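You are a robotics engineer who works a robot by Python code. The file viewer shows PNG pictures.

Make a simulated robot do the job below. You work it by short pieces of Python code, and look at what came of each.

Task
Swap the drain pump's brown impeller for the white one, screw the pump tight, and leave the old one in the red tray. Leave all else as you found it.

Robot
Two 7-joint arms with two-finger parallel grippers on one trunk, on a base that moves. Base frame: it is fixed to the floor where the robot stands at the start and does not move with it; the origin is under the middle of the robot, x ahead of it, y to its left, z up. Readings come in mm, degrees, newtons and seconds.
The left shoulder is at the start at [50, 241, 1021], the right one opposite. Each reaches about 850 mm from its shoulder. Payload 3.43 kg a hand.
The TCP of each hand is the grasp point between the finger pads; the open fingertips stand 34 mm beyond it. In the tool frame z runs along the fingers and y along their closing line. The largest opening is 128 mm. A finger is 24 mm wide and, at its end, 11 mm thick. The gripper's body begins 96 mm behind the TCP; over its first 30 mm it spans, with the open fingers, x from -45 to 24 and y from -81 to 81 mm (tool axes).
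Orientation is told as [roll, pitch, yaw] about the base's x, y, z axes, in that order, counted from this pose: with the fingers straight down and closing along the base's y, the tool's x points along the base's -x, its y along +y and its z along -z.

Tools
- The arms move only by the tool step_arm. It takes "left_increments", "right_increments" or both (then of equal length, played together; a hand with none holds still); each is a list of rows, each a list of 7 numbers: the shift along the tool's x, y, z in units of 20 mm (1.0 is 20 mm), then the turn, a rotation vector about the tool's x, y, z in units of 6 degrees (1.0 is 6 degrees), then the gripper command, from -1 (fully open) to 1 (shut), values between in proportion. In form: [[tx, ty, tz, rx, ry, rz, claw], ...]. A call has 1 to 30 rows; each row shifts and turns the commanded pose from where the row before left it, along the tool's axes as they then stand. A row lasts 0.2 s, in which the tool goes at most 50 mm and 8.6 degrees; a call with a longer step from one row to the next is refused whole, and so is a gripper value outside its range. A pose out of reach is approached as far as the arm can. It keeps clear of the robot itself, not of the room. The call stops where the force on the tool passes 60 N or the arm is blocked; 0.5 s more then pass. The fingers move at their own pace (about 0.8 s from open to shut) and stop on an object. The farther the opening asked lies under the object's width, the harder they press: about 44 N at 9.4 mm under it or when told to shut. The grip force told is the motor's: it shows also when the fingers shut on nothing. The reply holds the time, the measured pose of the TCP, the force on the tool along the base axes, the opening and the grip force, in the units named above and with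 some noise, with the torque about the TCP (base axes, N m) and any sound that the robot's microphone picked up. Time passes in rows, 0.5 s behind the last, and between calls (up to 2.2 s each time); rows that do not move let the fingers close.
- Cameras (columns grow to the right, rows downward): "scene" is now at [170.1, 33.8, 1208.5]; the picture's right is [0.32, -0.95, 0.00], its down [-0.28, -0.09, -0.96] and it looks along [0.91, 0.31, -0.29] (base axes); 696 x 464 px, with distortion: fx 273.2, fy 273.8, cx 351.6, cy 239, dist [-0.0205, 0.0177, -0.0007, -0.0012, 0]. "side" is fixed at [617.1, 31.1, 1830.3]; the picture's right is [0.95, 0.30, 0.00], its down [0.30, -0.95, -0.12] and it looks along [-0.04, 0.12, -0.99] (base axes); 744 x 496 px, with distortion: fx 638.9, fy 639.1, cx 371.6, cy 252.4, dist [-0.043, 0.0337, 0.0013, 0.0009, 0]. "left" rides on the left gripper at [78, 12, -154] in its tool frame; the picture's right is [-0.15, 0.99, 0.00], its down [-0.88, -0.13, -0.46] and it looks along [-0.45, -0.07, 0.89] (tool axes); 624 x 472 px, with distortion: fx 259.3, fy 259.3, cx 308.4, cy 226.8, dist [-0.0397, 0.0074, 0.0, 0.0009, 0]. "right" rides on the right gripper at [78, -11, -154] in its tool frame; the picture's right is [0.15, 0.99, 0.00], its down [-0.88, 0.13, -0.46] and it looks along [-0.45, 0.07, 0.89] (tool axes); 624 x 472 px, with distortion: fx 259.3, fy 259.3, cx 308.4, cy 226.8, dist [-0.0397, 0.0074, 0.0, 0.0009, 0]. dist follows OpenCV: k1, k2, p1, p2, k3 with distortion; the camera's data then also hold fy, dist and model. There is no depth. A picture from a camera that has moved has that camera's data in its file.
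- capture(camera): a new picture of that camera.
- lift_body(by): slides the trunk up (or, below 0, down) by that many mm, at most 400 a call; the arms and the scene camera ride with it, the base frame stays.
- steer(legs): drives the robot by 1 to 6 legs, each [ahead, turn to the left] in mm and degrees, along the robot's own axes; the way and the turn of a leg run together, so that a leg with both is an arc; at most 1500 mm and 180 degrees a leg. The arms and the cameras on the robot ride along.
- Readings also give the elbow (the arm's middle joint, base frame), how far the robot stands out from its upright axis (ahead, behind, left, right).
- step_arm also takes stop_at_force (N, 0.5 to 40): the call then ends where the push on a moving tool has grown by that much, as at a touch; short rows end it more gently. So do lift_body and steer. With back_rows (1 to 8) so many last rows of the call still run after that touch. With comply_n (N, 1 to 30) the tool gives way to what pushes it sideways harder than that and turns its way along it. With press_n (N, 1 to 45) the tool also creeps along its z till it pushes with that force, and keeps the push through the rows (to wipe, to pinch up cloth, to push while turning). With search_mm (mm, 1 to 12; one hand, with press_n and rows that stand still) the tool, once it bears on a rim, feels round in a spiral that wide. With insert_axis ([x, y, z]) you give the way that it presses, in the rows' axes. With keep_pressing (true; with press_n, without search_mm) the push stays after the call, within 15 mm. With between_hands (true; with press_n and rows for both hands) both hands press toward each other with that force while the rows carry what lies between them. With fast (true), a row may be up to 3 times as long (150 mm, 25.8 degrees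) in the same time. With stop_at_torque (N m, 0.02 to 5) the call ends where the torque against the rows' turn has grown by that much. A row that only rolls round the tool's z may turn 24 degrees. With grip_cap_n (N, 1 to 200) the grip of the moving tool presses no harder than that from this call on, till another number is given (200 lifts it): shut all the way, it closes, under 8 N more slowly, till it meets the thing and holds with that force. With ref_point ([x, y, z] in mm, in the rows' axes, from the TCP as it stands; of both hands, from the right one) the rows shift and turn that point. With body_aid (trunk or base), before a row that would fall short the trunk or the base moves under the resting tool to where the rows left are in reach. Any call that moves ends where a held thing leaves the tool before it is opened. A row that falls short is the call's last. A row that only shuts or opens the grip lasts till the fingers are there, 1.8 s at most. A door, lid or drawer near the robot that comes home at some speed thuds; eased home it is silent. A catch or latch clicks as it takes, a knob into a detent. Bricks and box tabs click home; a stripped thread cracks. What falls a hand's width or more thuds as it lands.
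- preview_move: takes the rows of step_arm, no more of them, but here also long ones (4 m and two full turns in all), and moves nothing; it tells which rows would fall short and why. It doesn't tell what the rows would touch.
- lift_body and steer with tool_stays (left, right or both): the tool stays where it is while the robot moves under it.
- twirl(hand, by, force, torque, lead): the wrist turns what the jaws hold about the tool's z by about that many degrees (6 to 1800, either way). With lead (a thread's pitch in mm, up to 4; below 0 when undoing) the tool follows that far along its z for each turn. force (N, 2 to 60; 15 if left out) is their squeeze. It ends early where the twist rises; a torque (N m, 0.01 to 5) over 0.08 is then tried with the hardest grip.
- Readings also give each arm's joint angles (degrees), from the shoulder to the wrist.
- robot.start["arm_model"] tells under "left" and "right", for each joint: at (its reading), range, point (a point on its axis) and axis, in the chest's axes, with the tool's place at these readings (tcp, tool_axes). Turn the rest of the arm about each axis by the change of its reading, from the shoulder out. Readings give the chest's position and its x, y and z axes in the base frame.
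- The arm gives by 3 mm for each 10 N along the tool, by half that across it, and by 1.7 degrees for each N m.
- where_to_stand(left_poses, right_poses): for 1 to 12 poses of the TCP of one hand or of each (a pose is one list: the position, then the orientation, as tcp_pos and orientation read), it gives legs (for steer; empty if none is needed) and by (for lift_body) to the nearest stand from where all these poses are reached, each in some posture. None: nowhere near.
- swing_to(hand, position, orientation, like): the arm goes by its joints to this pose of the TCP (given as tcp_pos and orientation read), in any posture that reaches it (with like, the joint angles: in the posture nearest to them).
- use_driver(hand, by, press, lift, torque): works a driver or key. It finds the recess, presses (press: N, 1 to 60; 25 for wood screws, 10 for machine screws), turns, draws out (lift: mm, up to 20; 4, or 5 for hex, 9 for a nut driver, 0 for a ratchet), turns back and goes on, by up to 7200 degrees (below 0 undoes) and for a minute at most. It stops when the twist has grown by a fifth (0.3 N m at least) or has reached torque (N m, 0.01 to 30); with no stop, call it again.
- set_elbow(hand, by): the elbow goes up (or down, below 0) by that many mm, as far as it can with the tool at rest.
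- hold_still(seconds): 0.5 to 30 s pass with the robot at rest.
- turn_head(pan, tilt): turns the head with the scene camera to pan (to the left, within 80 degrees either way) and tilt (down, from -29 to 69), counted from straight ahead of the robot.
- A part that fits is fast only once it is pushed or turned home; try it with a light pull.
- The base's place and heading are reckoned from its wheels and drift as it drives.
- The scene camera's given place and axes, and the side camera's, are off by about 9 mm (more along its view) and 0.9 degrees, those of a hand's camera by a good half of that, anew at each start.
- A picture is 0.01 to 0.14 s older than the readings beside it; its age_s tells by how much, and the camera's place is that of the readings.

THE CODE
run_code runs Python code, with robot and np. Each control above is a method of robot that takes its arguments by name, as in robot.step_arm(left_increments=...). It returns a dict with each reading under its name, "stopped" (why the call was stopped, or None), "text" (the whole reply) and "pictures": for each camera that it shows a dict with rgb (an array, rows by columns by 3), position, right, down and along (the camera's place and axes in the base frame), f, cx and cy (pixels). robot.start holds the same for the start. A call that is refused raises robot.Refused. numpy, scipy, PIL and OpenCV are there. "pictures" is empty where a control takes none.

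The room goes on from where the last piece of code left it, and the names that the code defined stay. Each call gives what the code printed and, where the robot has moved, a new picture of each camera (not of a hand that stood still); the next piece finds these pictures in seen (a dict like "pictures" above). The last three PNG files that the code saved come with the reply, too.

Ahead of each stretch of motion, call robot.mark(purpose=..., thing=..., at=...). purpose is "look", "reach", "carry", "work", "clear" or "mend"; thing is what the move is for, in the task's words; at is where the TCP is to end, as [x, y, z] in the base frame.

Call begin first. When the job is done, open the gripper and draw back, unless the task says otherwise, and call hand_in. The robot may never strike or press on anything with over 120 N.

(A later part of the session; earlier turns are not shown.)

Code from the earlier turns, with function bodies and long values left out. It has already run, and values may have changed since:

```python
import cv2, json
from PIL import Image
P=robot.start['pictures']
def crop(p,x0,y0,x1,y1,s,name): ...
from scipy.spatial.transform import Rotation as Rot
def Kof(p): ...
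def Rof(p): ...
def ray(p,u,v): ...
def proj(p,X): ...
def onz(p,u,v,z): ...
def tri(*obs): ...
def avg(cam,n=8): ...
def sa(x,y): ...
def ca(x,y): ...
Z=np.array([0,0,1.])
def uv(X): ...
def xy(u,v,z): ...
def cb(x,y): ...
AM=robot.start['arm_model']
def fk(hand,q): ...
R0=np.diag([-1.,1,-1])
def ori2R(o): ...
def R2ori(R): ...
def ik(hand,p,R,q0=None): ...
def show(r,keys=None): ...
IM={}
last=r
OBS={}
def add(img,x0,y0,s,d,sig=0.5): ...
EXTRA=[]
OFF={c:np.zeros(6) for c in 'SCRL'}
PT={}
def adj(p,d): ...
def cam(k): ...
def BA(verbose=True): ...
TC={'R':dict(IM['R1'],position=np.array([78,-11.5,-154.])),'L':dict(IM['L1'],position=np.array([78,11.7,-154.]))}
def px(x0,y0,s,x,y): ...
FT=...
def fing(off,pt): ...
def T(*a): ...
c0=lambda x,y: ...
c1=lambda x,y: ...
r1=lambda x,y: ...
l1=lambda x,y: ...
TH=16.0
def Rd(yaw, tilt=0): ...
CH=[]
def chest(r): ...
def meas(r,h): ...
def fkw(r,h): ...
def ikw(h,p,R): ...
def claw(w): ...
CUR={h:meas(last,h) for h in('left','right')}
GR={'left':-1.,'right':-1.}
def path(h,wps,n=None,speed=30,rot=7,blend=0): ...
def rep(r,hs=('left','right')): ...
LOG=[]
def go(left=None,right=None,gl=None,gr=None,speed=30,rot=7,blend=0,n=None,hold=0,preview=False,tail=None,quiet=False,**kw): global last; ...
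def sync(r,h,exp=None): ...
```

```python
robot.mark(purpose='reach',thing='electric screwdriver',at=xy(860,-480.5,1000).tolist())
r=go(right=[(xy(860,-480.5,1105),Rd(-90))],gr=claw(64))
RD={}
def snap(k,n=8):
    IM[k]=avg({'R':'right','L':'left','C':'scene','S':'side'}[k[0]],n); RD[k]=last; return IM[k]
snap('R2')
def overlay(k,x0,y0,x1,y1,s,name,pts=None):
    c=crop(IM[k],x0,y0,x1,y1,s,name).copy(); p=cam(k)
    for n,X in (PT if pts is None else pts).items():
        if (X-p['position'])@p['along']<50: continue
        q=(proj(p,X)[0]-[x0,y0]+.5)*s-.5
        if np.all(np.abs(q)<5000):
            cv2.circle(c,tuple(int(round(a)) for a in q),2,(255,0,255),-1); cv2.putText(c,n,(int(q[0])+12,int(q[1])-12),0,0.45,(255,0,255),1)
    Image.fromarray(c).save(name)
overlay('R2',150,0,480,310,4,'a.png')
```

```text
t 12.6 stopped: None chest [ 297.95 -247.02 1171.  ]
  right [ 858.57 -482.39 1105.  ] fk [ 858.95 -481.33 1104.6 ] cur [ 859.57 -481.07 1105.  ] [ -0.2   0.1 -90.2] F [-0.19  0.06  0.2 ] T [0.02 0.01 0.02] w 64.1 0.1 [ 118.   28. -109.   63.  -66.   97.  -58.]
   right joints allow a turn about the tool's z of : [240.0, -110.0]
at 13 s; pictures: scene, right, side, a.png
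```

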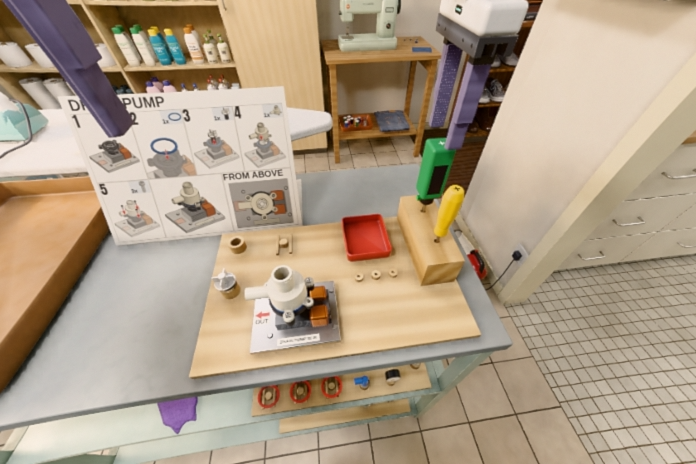

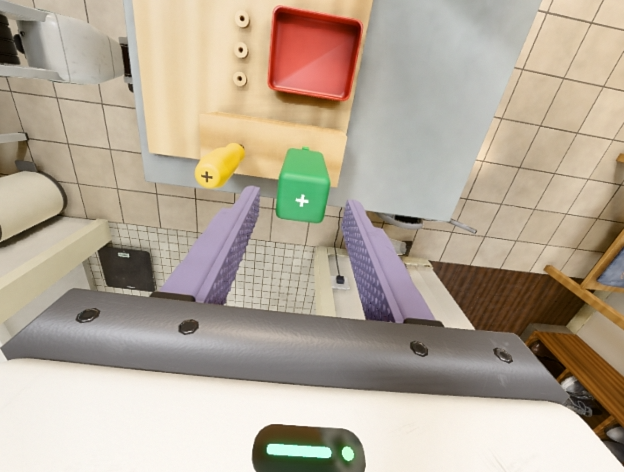

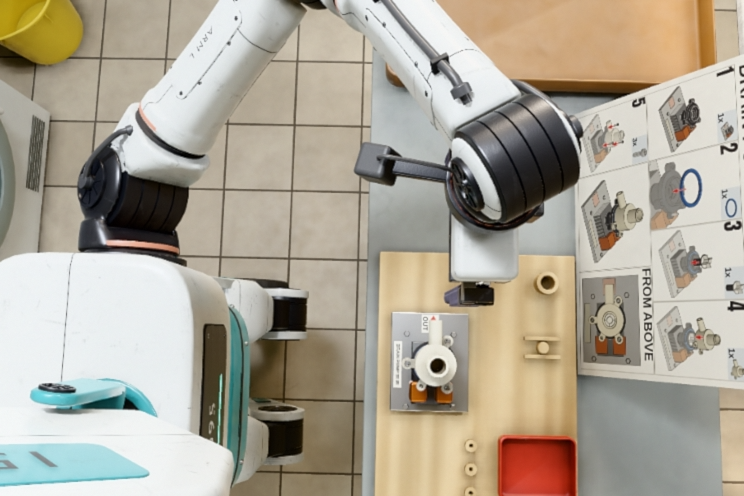

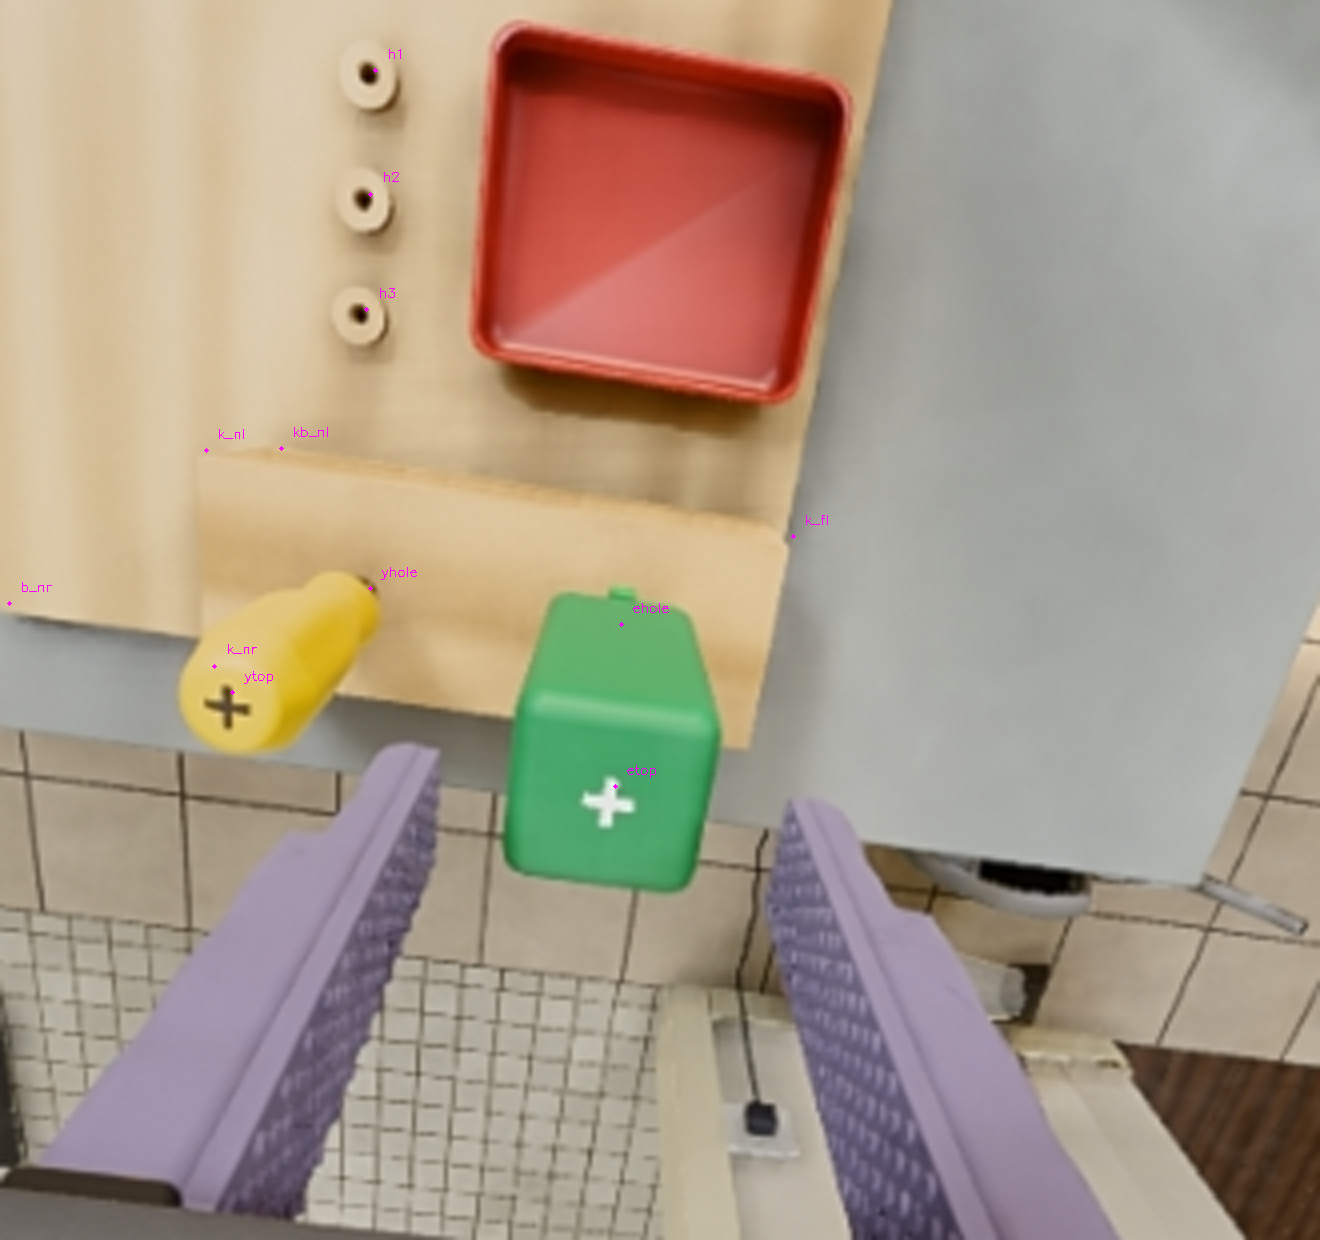

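```python
RAW={}
def tcp_from_cam(p,c):
    R=Rof(p)@Rof(TC[c]).T; return np.array(p['position'])-R@TC[c]['position'],R
TP={}
def fuse(k,rs=None,extra=None):
    c=k[0];h={'R':'right','L':'left'}[c]; RAW.setdefault(k,IM[k]); rs=rs or [RD[k]]
    est=[tcp_from_cam(RAW[k],c)]+[meas(r,h) for r in rs]+[fkw(r,h) for r in rs]+[tcp_from_cam(r['pictures'][h],c) for r in rs if h in r['pictures']]+(extra or [])
    print(k,[uv(e[0]).round(1).tolist() for e in est])
    p=np.mean([e[0] for e in est],0);R=Rot.from_matrix([e[1] for e in est]).mean().as_matrix(); TP[k]=(p,R)
    print('   ',[(R2ori(e[1])-[0,0,TH]).round(2).tolist() for e in est])
    q=dict(RAW[k]);q['position']=p+R@TC[c]['position'];q['right'],q['down'],q['along']=(R@Rof(TC[c])).T;IM[k]=q
fuse('R2',extra=[tcp_from_cam(seen['right'],'R')])
print(uv(tcp_from_cam(IM['R1'],'R')[0]),uv([726.5,-189.7,1224.7]),uv(tcp_from_cam(IM['L1'],'L')[0]),uv([676.0,151.2,1227.2]))
print(last['chest axes'],last['robot x, y, heading'],seen['scene']['position'],IM['C1']['position'],last['pictures']['scene']['position'] if 'scene' in last['pictures'] else None)
add('R2',150,0,4,dict(h1=(368,73),h2=(363,199),h3=(359,314),etop=(608,803),ytop=(227,707),k_fl=(787,544)),0.35)
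BA()
```

```text
R2 [[859.5, -484.0, 1104.2], [858.6, -482.4, 1105.0], [858.9, -481.3, 1104.6], [859.5, -484.0, 1104.2]]
    [[-0.14, 0.12, -90.16], [-0.2, 0.1, -90.2], [-0.05, 0.13, -90.29], [-0.14, 0.12, -90.16]]
[ 642.61 -390.17 1222.9 ] [ 642.03 -389.35 1224.7 ] [ 689.96  -49.33 1225.73] [ 691.02  -48.23 1227.2 ]
[[0.9615, 0.2749, 0.0001], [-0.2749, 0.9615, 0.0001], [-0.0001, -0.0001, 1.0]] [354.6, -154.4, 16.0] [ 509.7 -121.1 1304.9] [ 509.8 -120.9 1304.8] None
C0 rms 0.27 []
C1 rms 0.21 []
L1 rms 0.26 []
R1 rms 0.28 []
R2 rms 0.09 []
S0 rms 0.18 []
S [ 1.41  1.36 -0.19 -0.14  0.06  0.22] [4.5  4.46 5.84 0.43 0.42 0.42]
C [ 3.33  2.26 11.2  -0.56  0.05  0.15] [1.66 1.81 1.29 0.2  0.19 0.15]
R [ 4.16 -1.34  5.03  0.02  0.32  0.25] [0.65 0.55 1.3  0.12 0.14 0.14]
L [ 2.36  1.58  0.17 -0.19 -0.31 -0.13] [0.71 0.69 1.31 0.16 0.16 0.13]
b_nl [618.57 -30.08 829.85] [1.15 1.29 2.1 ]
b_fl [925.28 -34.36 829.89] [1.66 1.48 2.11]
cup [874.24 -78.75 855.45] [1.56 1.26 2.61]
h1 [ 757.64 -325.24  839.91] [0.81 0.7  1.85]
h2 [ 757.11 -360.15  839.88] [0.79 0.68 1.86]
h3 [ 756.55 -394.93  839.9 ] [0.77 0.68 1.86]
peg [ 868.79 -177.89  843.56] [1.4  1.03 2.67]
p_nl [ 637.06 -125.65  842.25] [1.01 1.01 1.98]
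p_nr [ 635.52 -273.19  842.19] [0.89 0.83 1.98]
p_fl [ 754.69 -127.59  842.27] [1.16 1.06 1.99]
p_fr [ 752.58 -274.19  842.32] [0.98 0.84 1.99]
inlet [ 694.32 -199.81  969.71] [0.86 0.71 1.73]
sA [ 657.29 -199.68  911.59] [0.89 0.79 1.9 ]
sB [ 714.42 -167.97  911.57] [1.02 0.89 1.92]
sC [ 713.16 -233.17  911.55] [0.95 0.81 1.91]
pin [ 676.38 -230.82  911.48] [0.9  0.75 2.05]
etop [ 858.92 -481.75 1055.98] [0.68 0.71 1.55]
ehole [ 858.34 -480.48  900.5 ] [1.25 0.92 1.93]
yhole [ 773.93 -479.23  900.46] [1.24 0.98 1.93]
ytop [ 772.   -481.2  1026.42] [0.6  0.65 1.49]
k_nl [ 721.01 -442.7   900.43] [1.01 0.82 1.92]
k_nr [ 720.86 -511.87  900.36] [0.97 0.92 1.92]
k_fl [ 910.3  -445.11  900.46] [0.94 0.76 1.92]
kb_nl [ 723.51 -445.38  829.97] [1.31 1.07 2.11]
b_nr [ 612.1  -516.89  829.85] [1.02 1.18 2.11]
at 13 s; pictures: none, as the robot has not moved
```

```python
d=(0.65*PT['etop']+0.35*PT['ehole'])-TP['R2'][0]; print(uv(d))
tg=CUR['right'][0]+d; tg[2]=1002
r=go(right=[(tg,Rd(-90))],speed=22)
print(r['right_force'])
r=go(right=[(CUR['right'][0],None)],gr=1,n=1,hold=2)
snap('R3');snap('C3');snap('L3')
overlay('R3',170,80,450,310,4,'a.png')
```

```text
[  -0.4     1.63 -102.95]
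t 14.1 stopped: None chest [ 298.07 -246.95 1171.1 ]
  right [ 858.04 -480.67 1001.1 ] fk [ 858.53 -479.67 1000.28] cur [ 858.84 -479.81 1001.73] [ -0.1   0.2 -90.1] F [-0.17 -0.57  0.4 ] T [-0.01  0.01  0.02] w 64.1 0.0 [ 110.   31. -113.   72.  -70.   85.  -54.]
   right joints allow a turn about the tool's z of : [230.0, -120.0]
[0.0, -0.6, 0.4]
t 15.5 stopped: None chest [ 298.1  -246.85 1171.1 ]
  right [ 858.   -480.44 1001.1 ] fk [ 858.56 -479.57 1000.28] cur [ 858.59 -480.   1001.54] [ -0.1   0.2 -90.1] F [-0.65 -0.43 -0.3 ] T [-0.03 -0.02  0.01] w 41.7 43.6 [ 110.   31. -113.   72.  -70.   85.  -54.]
   left_mean force : [0.12, -0.24, 0.13]
   right_mean force : [-0.09, 0.08, 0.23]
   right joints allow a turn about the tool's z of : [230.0, -120.0]
at 16 s; pictures: scene, right, side, a.png
```

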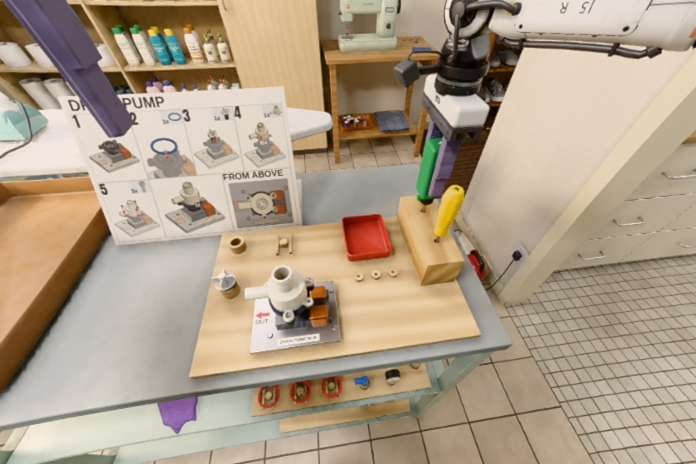

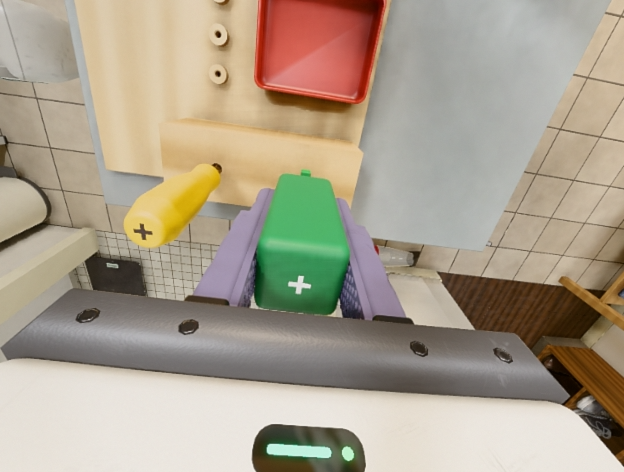

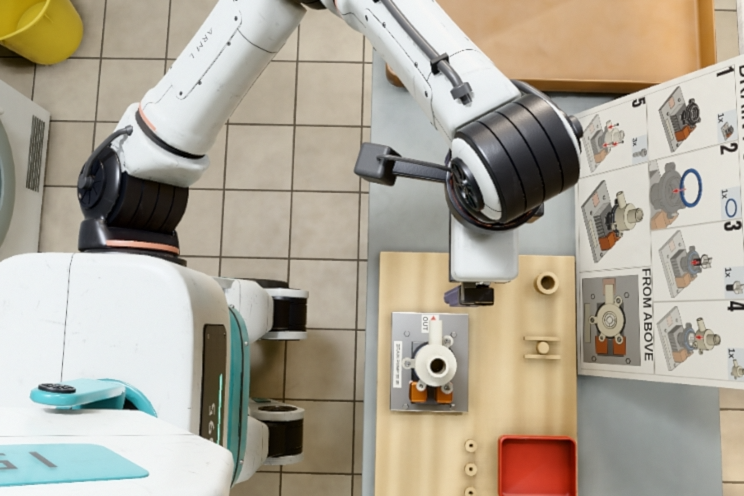

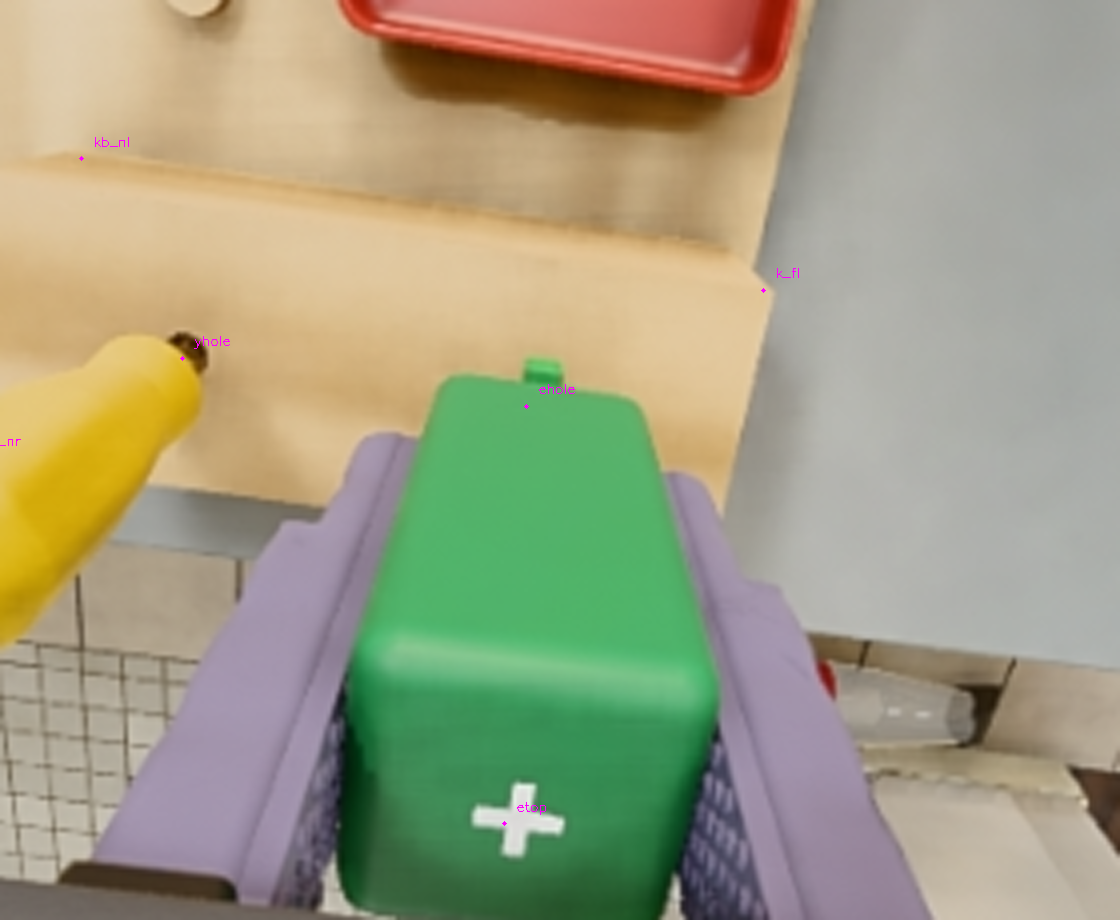

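```python
fuse('R3',LOG[-2:]); HOME=(TP['R3'][0].copy(),TP['R3'][1].copy())
add('R3',170,80,4,dict(k_fl=(774,291),kb_nl=(78,150),yhole=(186,353)),0.5)
overlay('R3',90,0,400,300,4,'c.png')
robot.mark(purpose='carry',thing='electric screwdriver',at=xy(657,-199,1095).tolist())
r=go(right=[(CUR['right'][0]+Z*100,None)],speed=20,hold=0)
snap('R4');snap('C4',12);snap('L4',12)
crop(IM['C4'],395,80,485,220,8,'a.png');crop(IM['L4'],0,215,150,350,8,'b.png')
```

```text
R3 [[860.0, -481.5, 1000.0], [858.0, -480.7, 1001.1], [858.0, -480.4, 1001.1], [858.5, -479.7, 1000.3], [858.6, -479.6, 1000.3]]
    [[-0.05, 0.09, -90.04], [-0.1, 0.2, -90.1], [-0.1, 0.2, -90.1], [-0.11, 0.05, -90.04], [-0.11, 0.05, -90.14]]
t 17.2 stopped: None chest [ 298.33 -247.13 1171.1 ]
  right [ 860.09 -479.4  1101.5 ] fk [ 859.75 -479.09 1102.86] cur [ 859.04 -479.82 1101.53] [ -0.1   0.2 -90.1] F [ 0.15 -0.88 -4.1 ] T [ 0.01 -0.   -0.04] w 41.7 44.1 [ 117.   28. -108.   63.  -66.   97.  -58.]
   right joints allow a turn about the tool's z of : [240.0, -110.0]
at 17 s; pictures: scene, right, side, c.png, a.png, b.png
```

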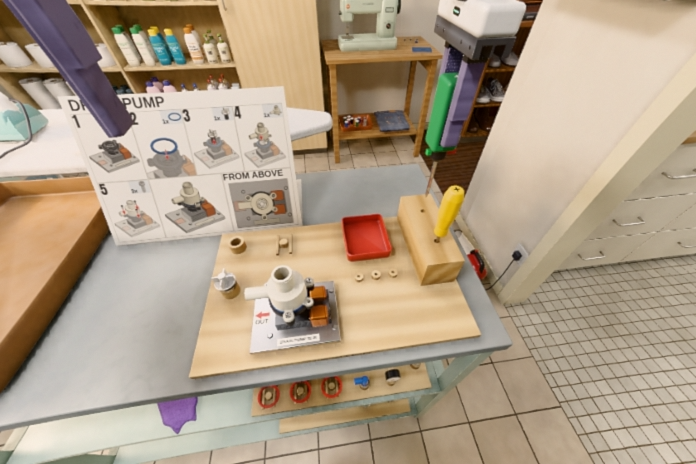

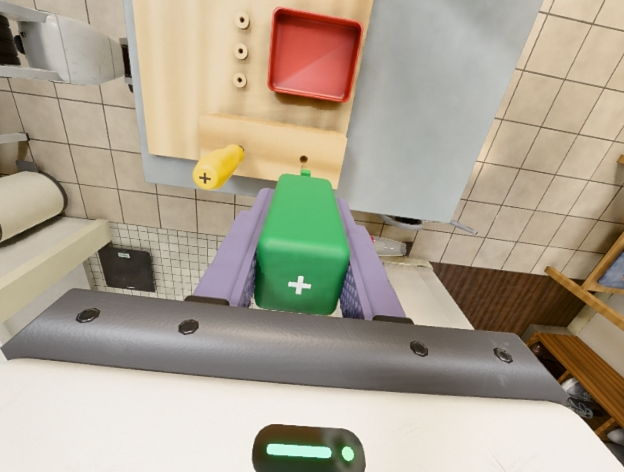

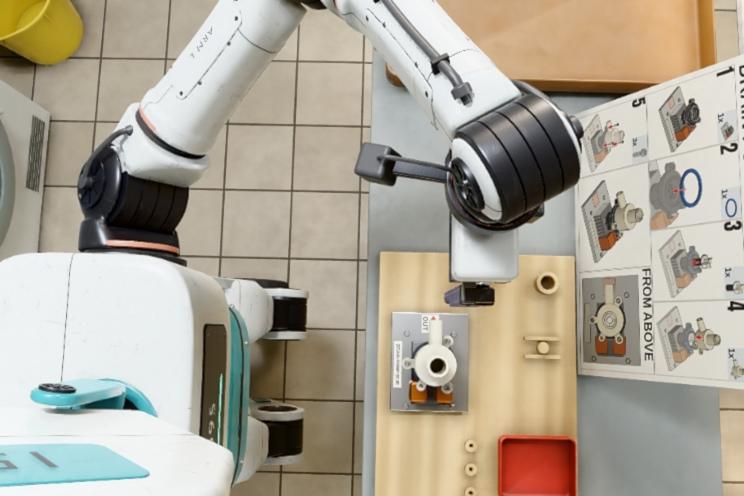

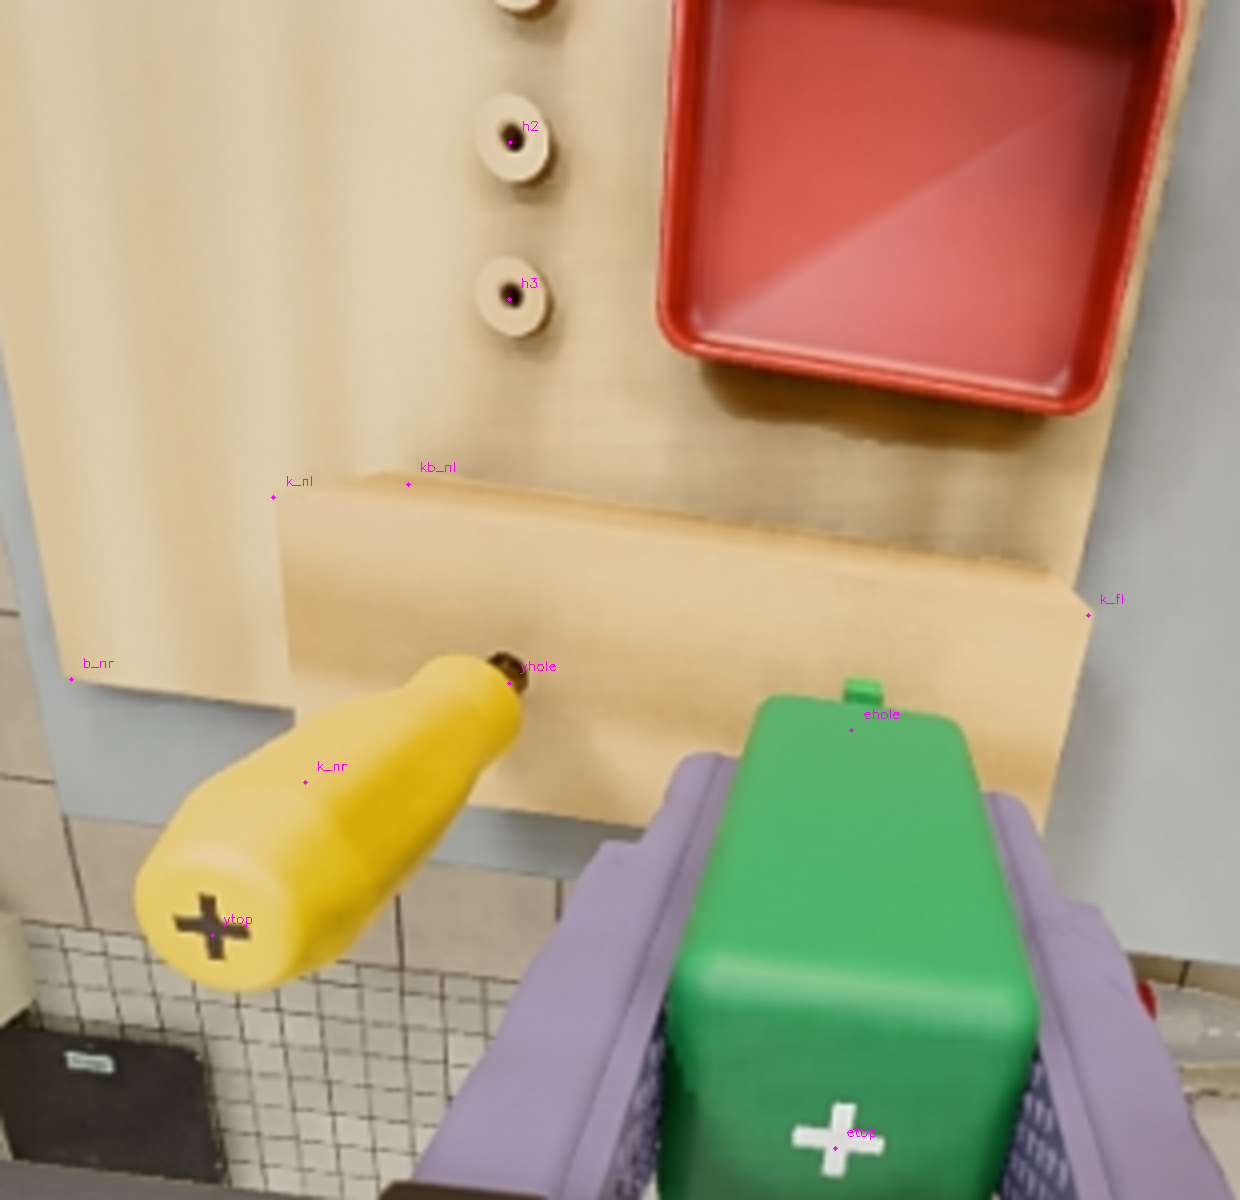

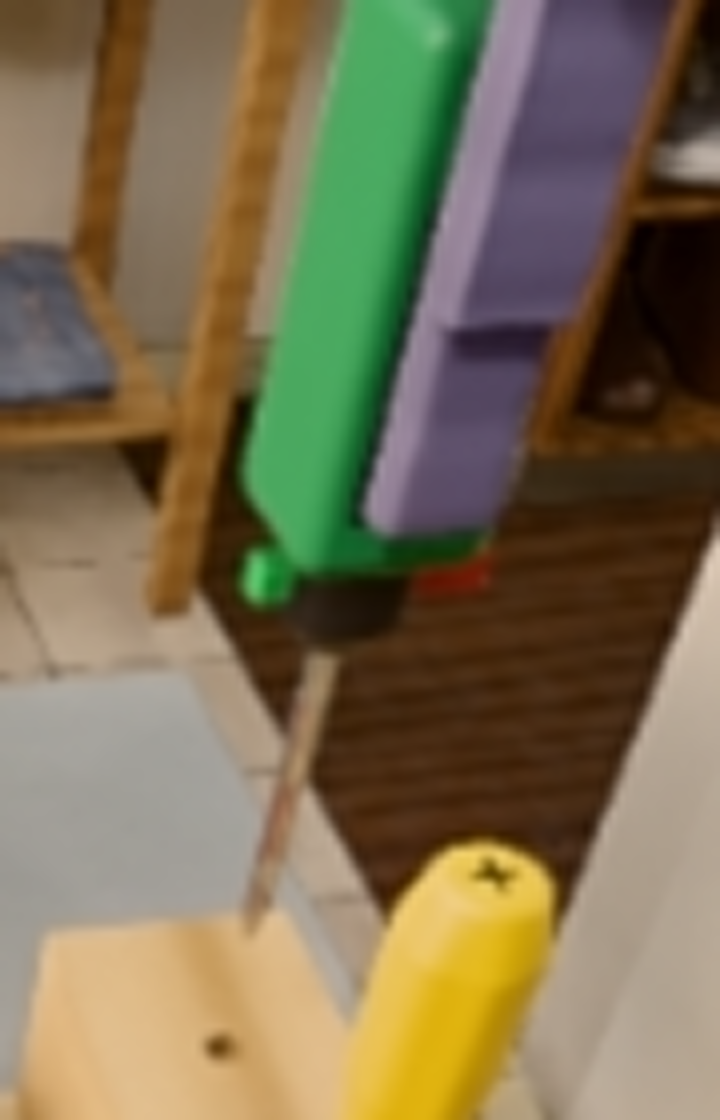

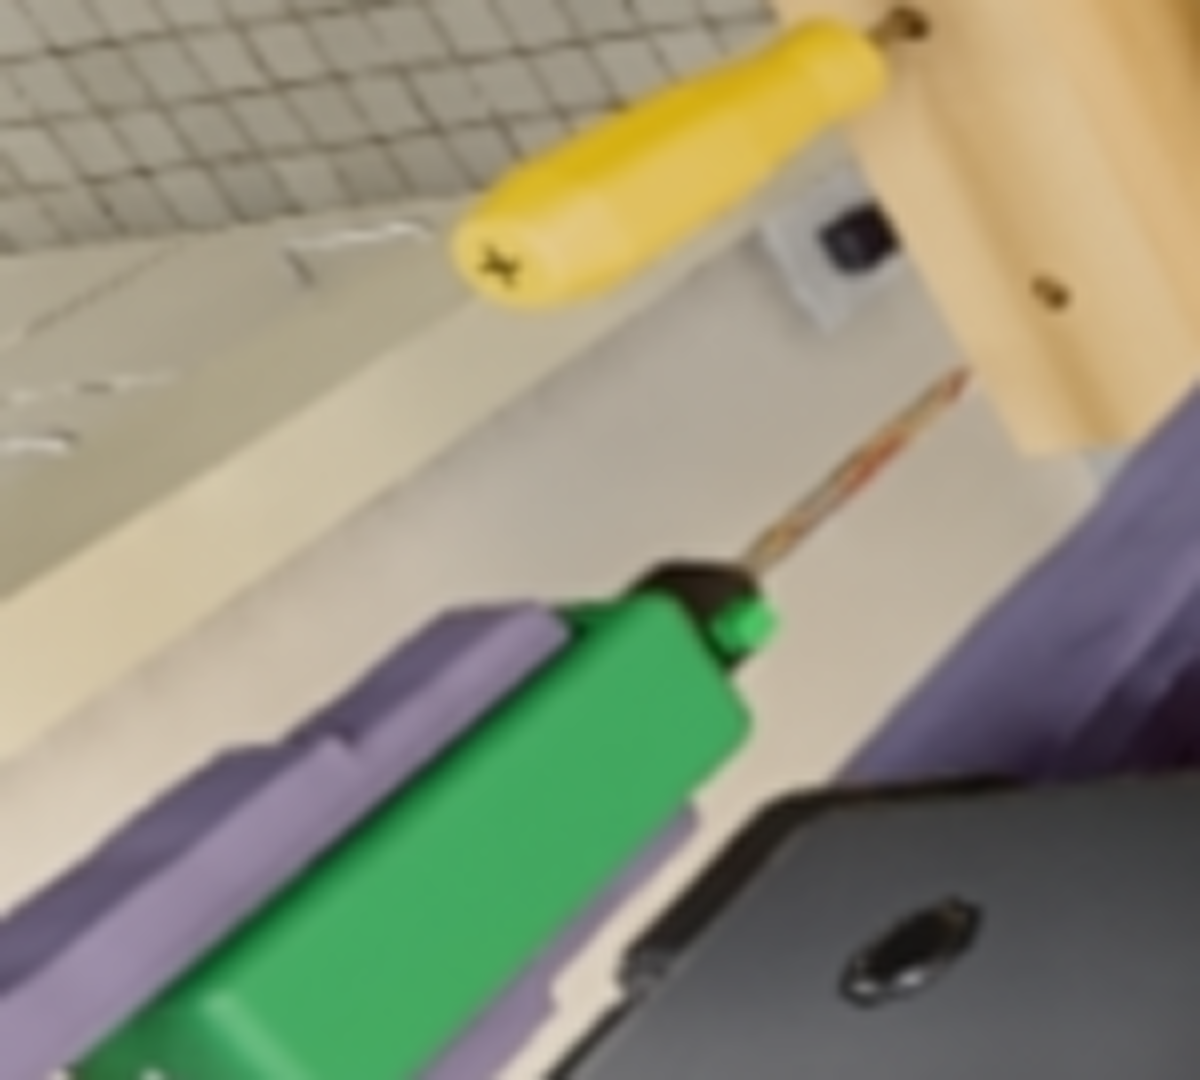

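```python
for k in [k for k in OBS if k[1]=='kb_nl']: del OBS[k]
PT.pop('kb_nl',None)
add('R3',90,0,4,dict(h2=(513,137),h3=(512,295),ytop=(212,927),b_nr=(68,678)),0.35)
fuse('R4')
def blob(k,X=None,uvp=None,rad=4,dark=True):
    g=cv2.cvtColor(IM[k]['rgb'],cv2.COLOR_RGB2GRAY).astype(float); c=np.array(uvp if uvp is not None else proj(cam(k),X)[0],float)
    yy,xx=np.mgrid[:g.shape[0],:g.shape[1]]
    for _ in range(5):
        m=(xx-c[0])**2+(yy-c[1])**2<=rad**2; v=g[m] if dark else -g[m]
        w=np.clip((np.percentile(v,85)*0.7+v.min()*0.3)-v,0,None); c=np.array([(w*xx[m]).sum(),(w*yy[m]).sum()])/w.sum()
    return c
for n,rad in [('h1',5),('h2',5),('h3',5),('ehole',6),('ytop',8)]:
    c=blob('R4',PT[n],rad=rad); print(n,c-proj(cam('R4'),PT[n])[0]); OBS[('R4',n)]=(*c,0.35)
add('C1',395,80,8,dict(ehole=(220,1046),tip4=(250,932),nose4=(324,650),green4=(258,577)),0.4)
add('L1',0,215,8,dict(ehole=(1050,293),tip4=(970,371),green4=(752,622)),0.4)
BA()
p,R=TP['R4']
for n in ['tip4','green4']: print(n,R.T@(PT[n]-p))
def plane_hit(k,q,p0,nrm):
    o,d=ray(cam(k),*q); return o+d*((p0-o)@nrm)/(d@nrm)
for n,q in [('red end',(489,572)),('green end',(256,577)),('tip',(250,932))]:
    print(n,R.T@(plane_hit('C1',px(395,80,8,*q),p,R[:,1])-p))
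tc=adj(TC['R'],OFF['R'])
print('top',onz(tc,*px(170,80,4,518,820),-55),'green bottom edge',onz(tc,*px(170,80,4,543,360),69),'body bottom',onz(tc,*px(170,80,4,543,386),52))
```

```text
R4 [[860.5, -480.4, 1101.5], [860.1, -479.4, 1101.5], [859.8, -479.1, 1102.9]]
    [[0.04, 0.27, -90.06], [-0.1, 0.2, -90.1], [-0.01, 0.05, -90.03]]
h1 [ 1.28 -0.75]
h2 [ 1.2  -0.94]
h3 [ 1.22 -0.74]
ehole [ 0.88 -1.4 ]
ytop [ 0.02 -2.06]
C0 rms 0.26 []
C1 rms 0.20 []
L1 rms 0.27 []
R1 rms 0.25 []
R2 rms 0.21 []
R3 rms 0.17 []
R4 rms 0.21 []
S0 rms 0.18 []
S [ 1.29  1.38 -0.06 -0.13  0.07  0.18] [4.48 4.46 5.83 0.43 0.42 0.42]
C [ 3.12  2.36 11.66 -0.57  0.01  0.1 ] [1.64 1.75 1.18 0.19 0.18 0.14]
R [ 3.65 -1.17  6.1   0.06  0.44  0.2 ] [0.57 0.5  1.15 0.1  0.12 0.13]
L [ 2.08  1.62  0.28 -0.18 -0.23 -0.15] [0.67 0.67 1.27 0.15 0.15 0.13]
b_nl [618.58 -29.65 829.18] [1.08 1.19 1.71]
b_fl [925.54 -33.53 829.21] [1.52 1.34 1.72]
cup [874.48 -78.04 854.81] [1.47 1.15 2.4 ]
h1 [ 758.35 -324.91  838.82] [0.67 0.58 1.54]
h2 [ 757.84 -359.74  838.81] [0.6  0.54 1.54]
h3 [ 757.37 -394.57  838.82] [0.57 0.53 1.54]
peg [ 869.1  -177.21  842.94] [1.3  0.93 2.45]
p_nl [ 637.19 -125.28  841.7 ] [0.93 0.94 1.73]
p_nr [ 635.85 -272.85  841.63] [0.8  0.76 1.73]
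p_fl [ 754.9  -127.06  841.72] [1.08 0.98 1.74]
p_fr [ 752.94 -273.71  841.76] [0.88 0.75 1.74]
inlet [ 694.55 -199.45  969.2 ] [0.8  0.66 1.57]
sA [ 657.52 -199.34  911.05] [0.82 0.74 1.73]
sB [ 714.64 -167.55  911.03] [0.96 0.83 1.76]
sC [ 713.45 -232.75  911.01] [0.88 0.75 1.75]
pin [ 676.65 -230.46  910.94] [0.83 0.7  1.9 ]
etop [ 859.11 -481.08 1055.64] [0.57 0.66 1.35]
ehole [ 858.96 -479.07  900.43] [0.66 0.64 1.56]
yhole [ 773.69 -477.62  900.45] [0.61 0.67 1.55]
ytop [ 772.37 -480.39 1025.93] [0.47 0.56 1.21]
k_nl [ 721.31 -442.06  900.35] [0.89 0.73 1.57]
k_nr [ 721.24 -511.07  900.29] [0.83 0.8  1.57]
k_fl [ 910.92 -444.4   900.37] [0.72 0.61 1.57]
b_nr [ 612.46 -516.86  829.23] [0.73 0.84 1.7 ]
tip4 [ 859.03 -478.04  939.44] [1.99 1.25 2.3 ]
green4 [ 857.06 -457.86 1041.98] [1.72 1.1  1.73]
tip4 [  1.08  -1.05 162.53]
green4 [21.55 -3.28 60.06]
red end [-33.7   -0.    65.26]
green end [20.49  0.   62.18]
tip [  0.44  -0.   163.1 ]
top [ -0.17   0.22 -55.  ] green bottom edge [20.47 -0.11 69.  ] body bottom [19.74  0.04 52.  ]
at 17 s; pictures: none, as the robot has not moved
```

```python
TIP=np.array([0.5,0,163.])
Rw=[(xy(680,-305,1125),Rd(-155)),(xy(657.5,-199.3,1115),Rd(-180))]
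Lw=[(xy(657,-85,1035),Rd(-90,60))]
go(right=Rw,left=Lw,gl=claw(96),blend=3,preview=True)
```

```text
16 every row is in reach
at 17 s; pictures: scene, side
```

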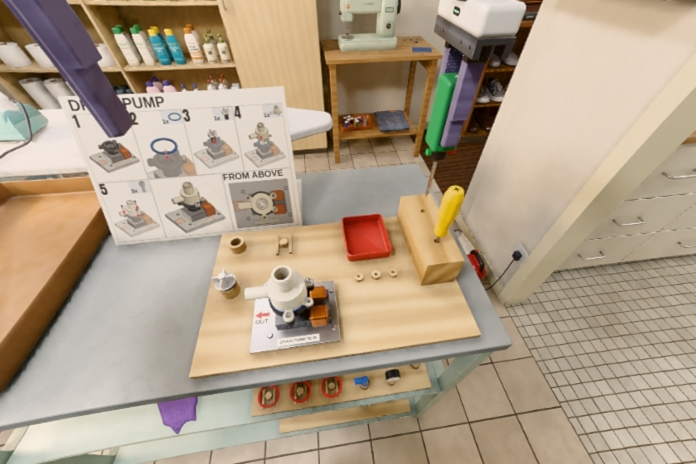

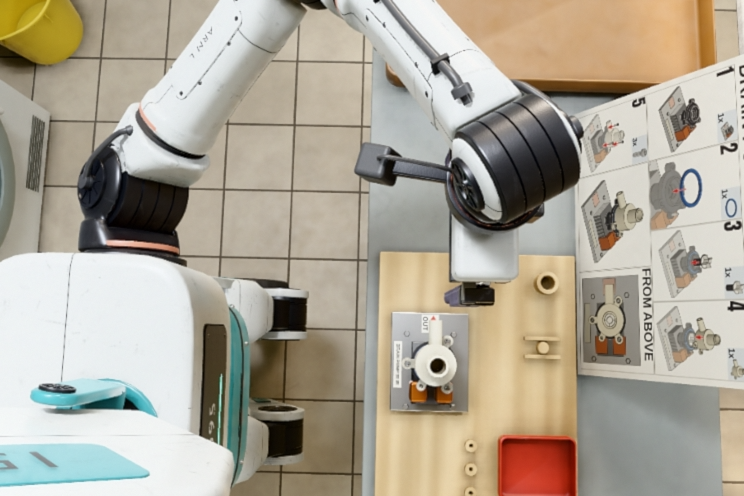

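```python
robot.mark(purpose='carry',thing='electric screwdriver',at=xy(657.5,-199.3,1115).tolist())
r=go(right=Rw,left=Lw,gl=claw(96),blend=3,n=18)
snap('R5');snap('L5',12);snap('C5',12);fuse('R5');fuse('L5')
overlay('R5',150,0,480,310,4,'a.png');overlay('L5',180,0,480,330,4,'b.png');overlay('C5',200,150,400,370,5,'c.png')
```

```text
t 21.3 stopped: None chest [ 298.21 -247.2  1170.6 ]
  left [ 657.61  -86.79 1035.8 ] fk [ 658.23  -85.77 1035.  ] cur [ 657.18  -85.54 1035.24] [  0.  -60.4 -90. ] F [-0.56 -0.14 -0.7 ] T [ 0.    0.   -0.01] w 96.2 0.1 [ 84.  82. -87. 121. 142. -55. -70.]
  right [ 658.63 -200.63 1114.1 ] fk [ 658.2  -199.05 1114.21] cur [ 657.84 -199.7  1114.73] [   0.1    0.1 -180.1] F [ 1.22 -0.47 -2.8 ] T [0.   0.   0.01] w 41.7 44.3 [ 139.    1. -112.   89.  -39.   77.   72.]
   left joints allow a turn about the tool's z of : [100.0, -240.0]
   right joints allow a turn about the tool's z of : [120.0, -260.0]
R5 [[658.6, -200.5, 1114.1], [658.6, -200.6, 1114.1], [658.2, -199.1, 1114.2]]
    [[0.16, 0.09, -180.04], [0.1, 0.1, -180.1], [0.1, 0.08, -180.09]]
L5 [[656.8, -86.0, 1033.4], [657.6, -86.8, 1035.8], [658.2, -85.8, 1035.0]]
    [[0.01, -60.32, -90.01], [0.0, -60.4, -90.0], [-0.01, -60.39, -90.01]]
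at 21 s; pictures: scene, right, left, side, a.png, b.png, c.png
```

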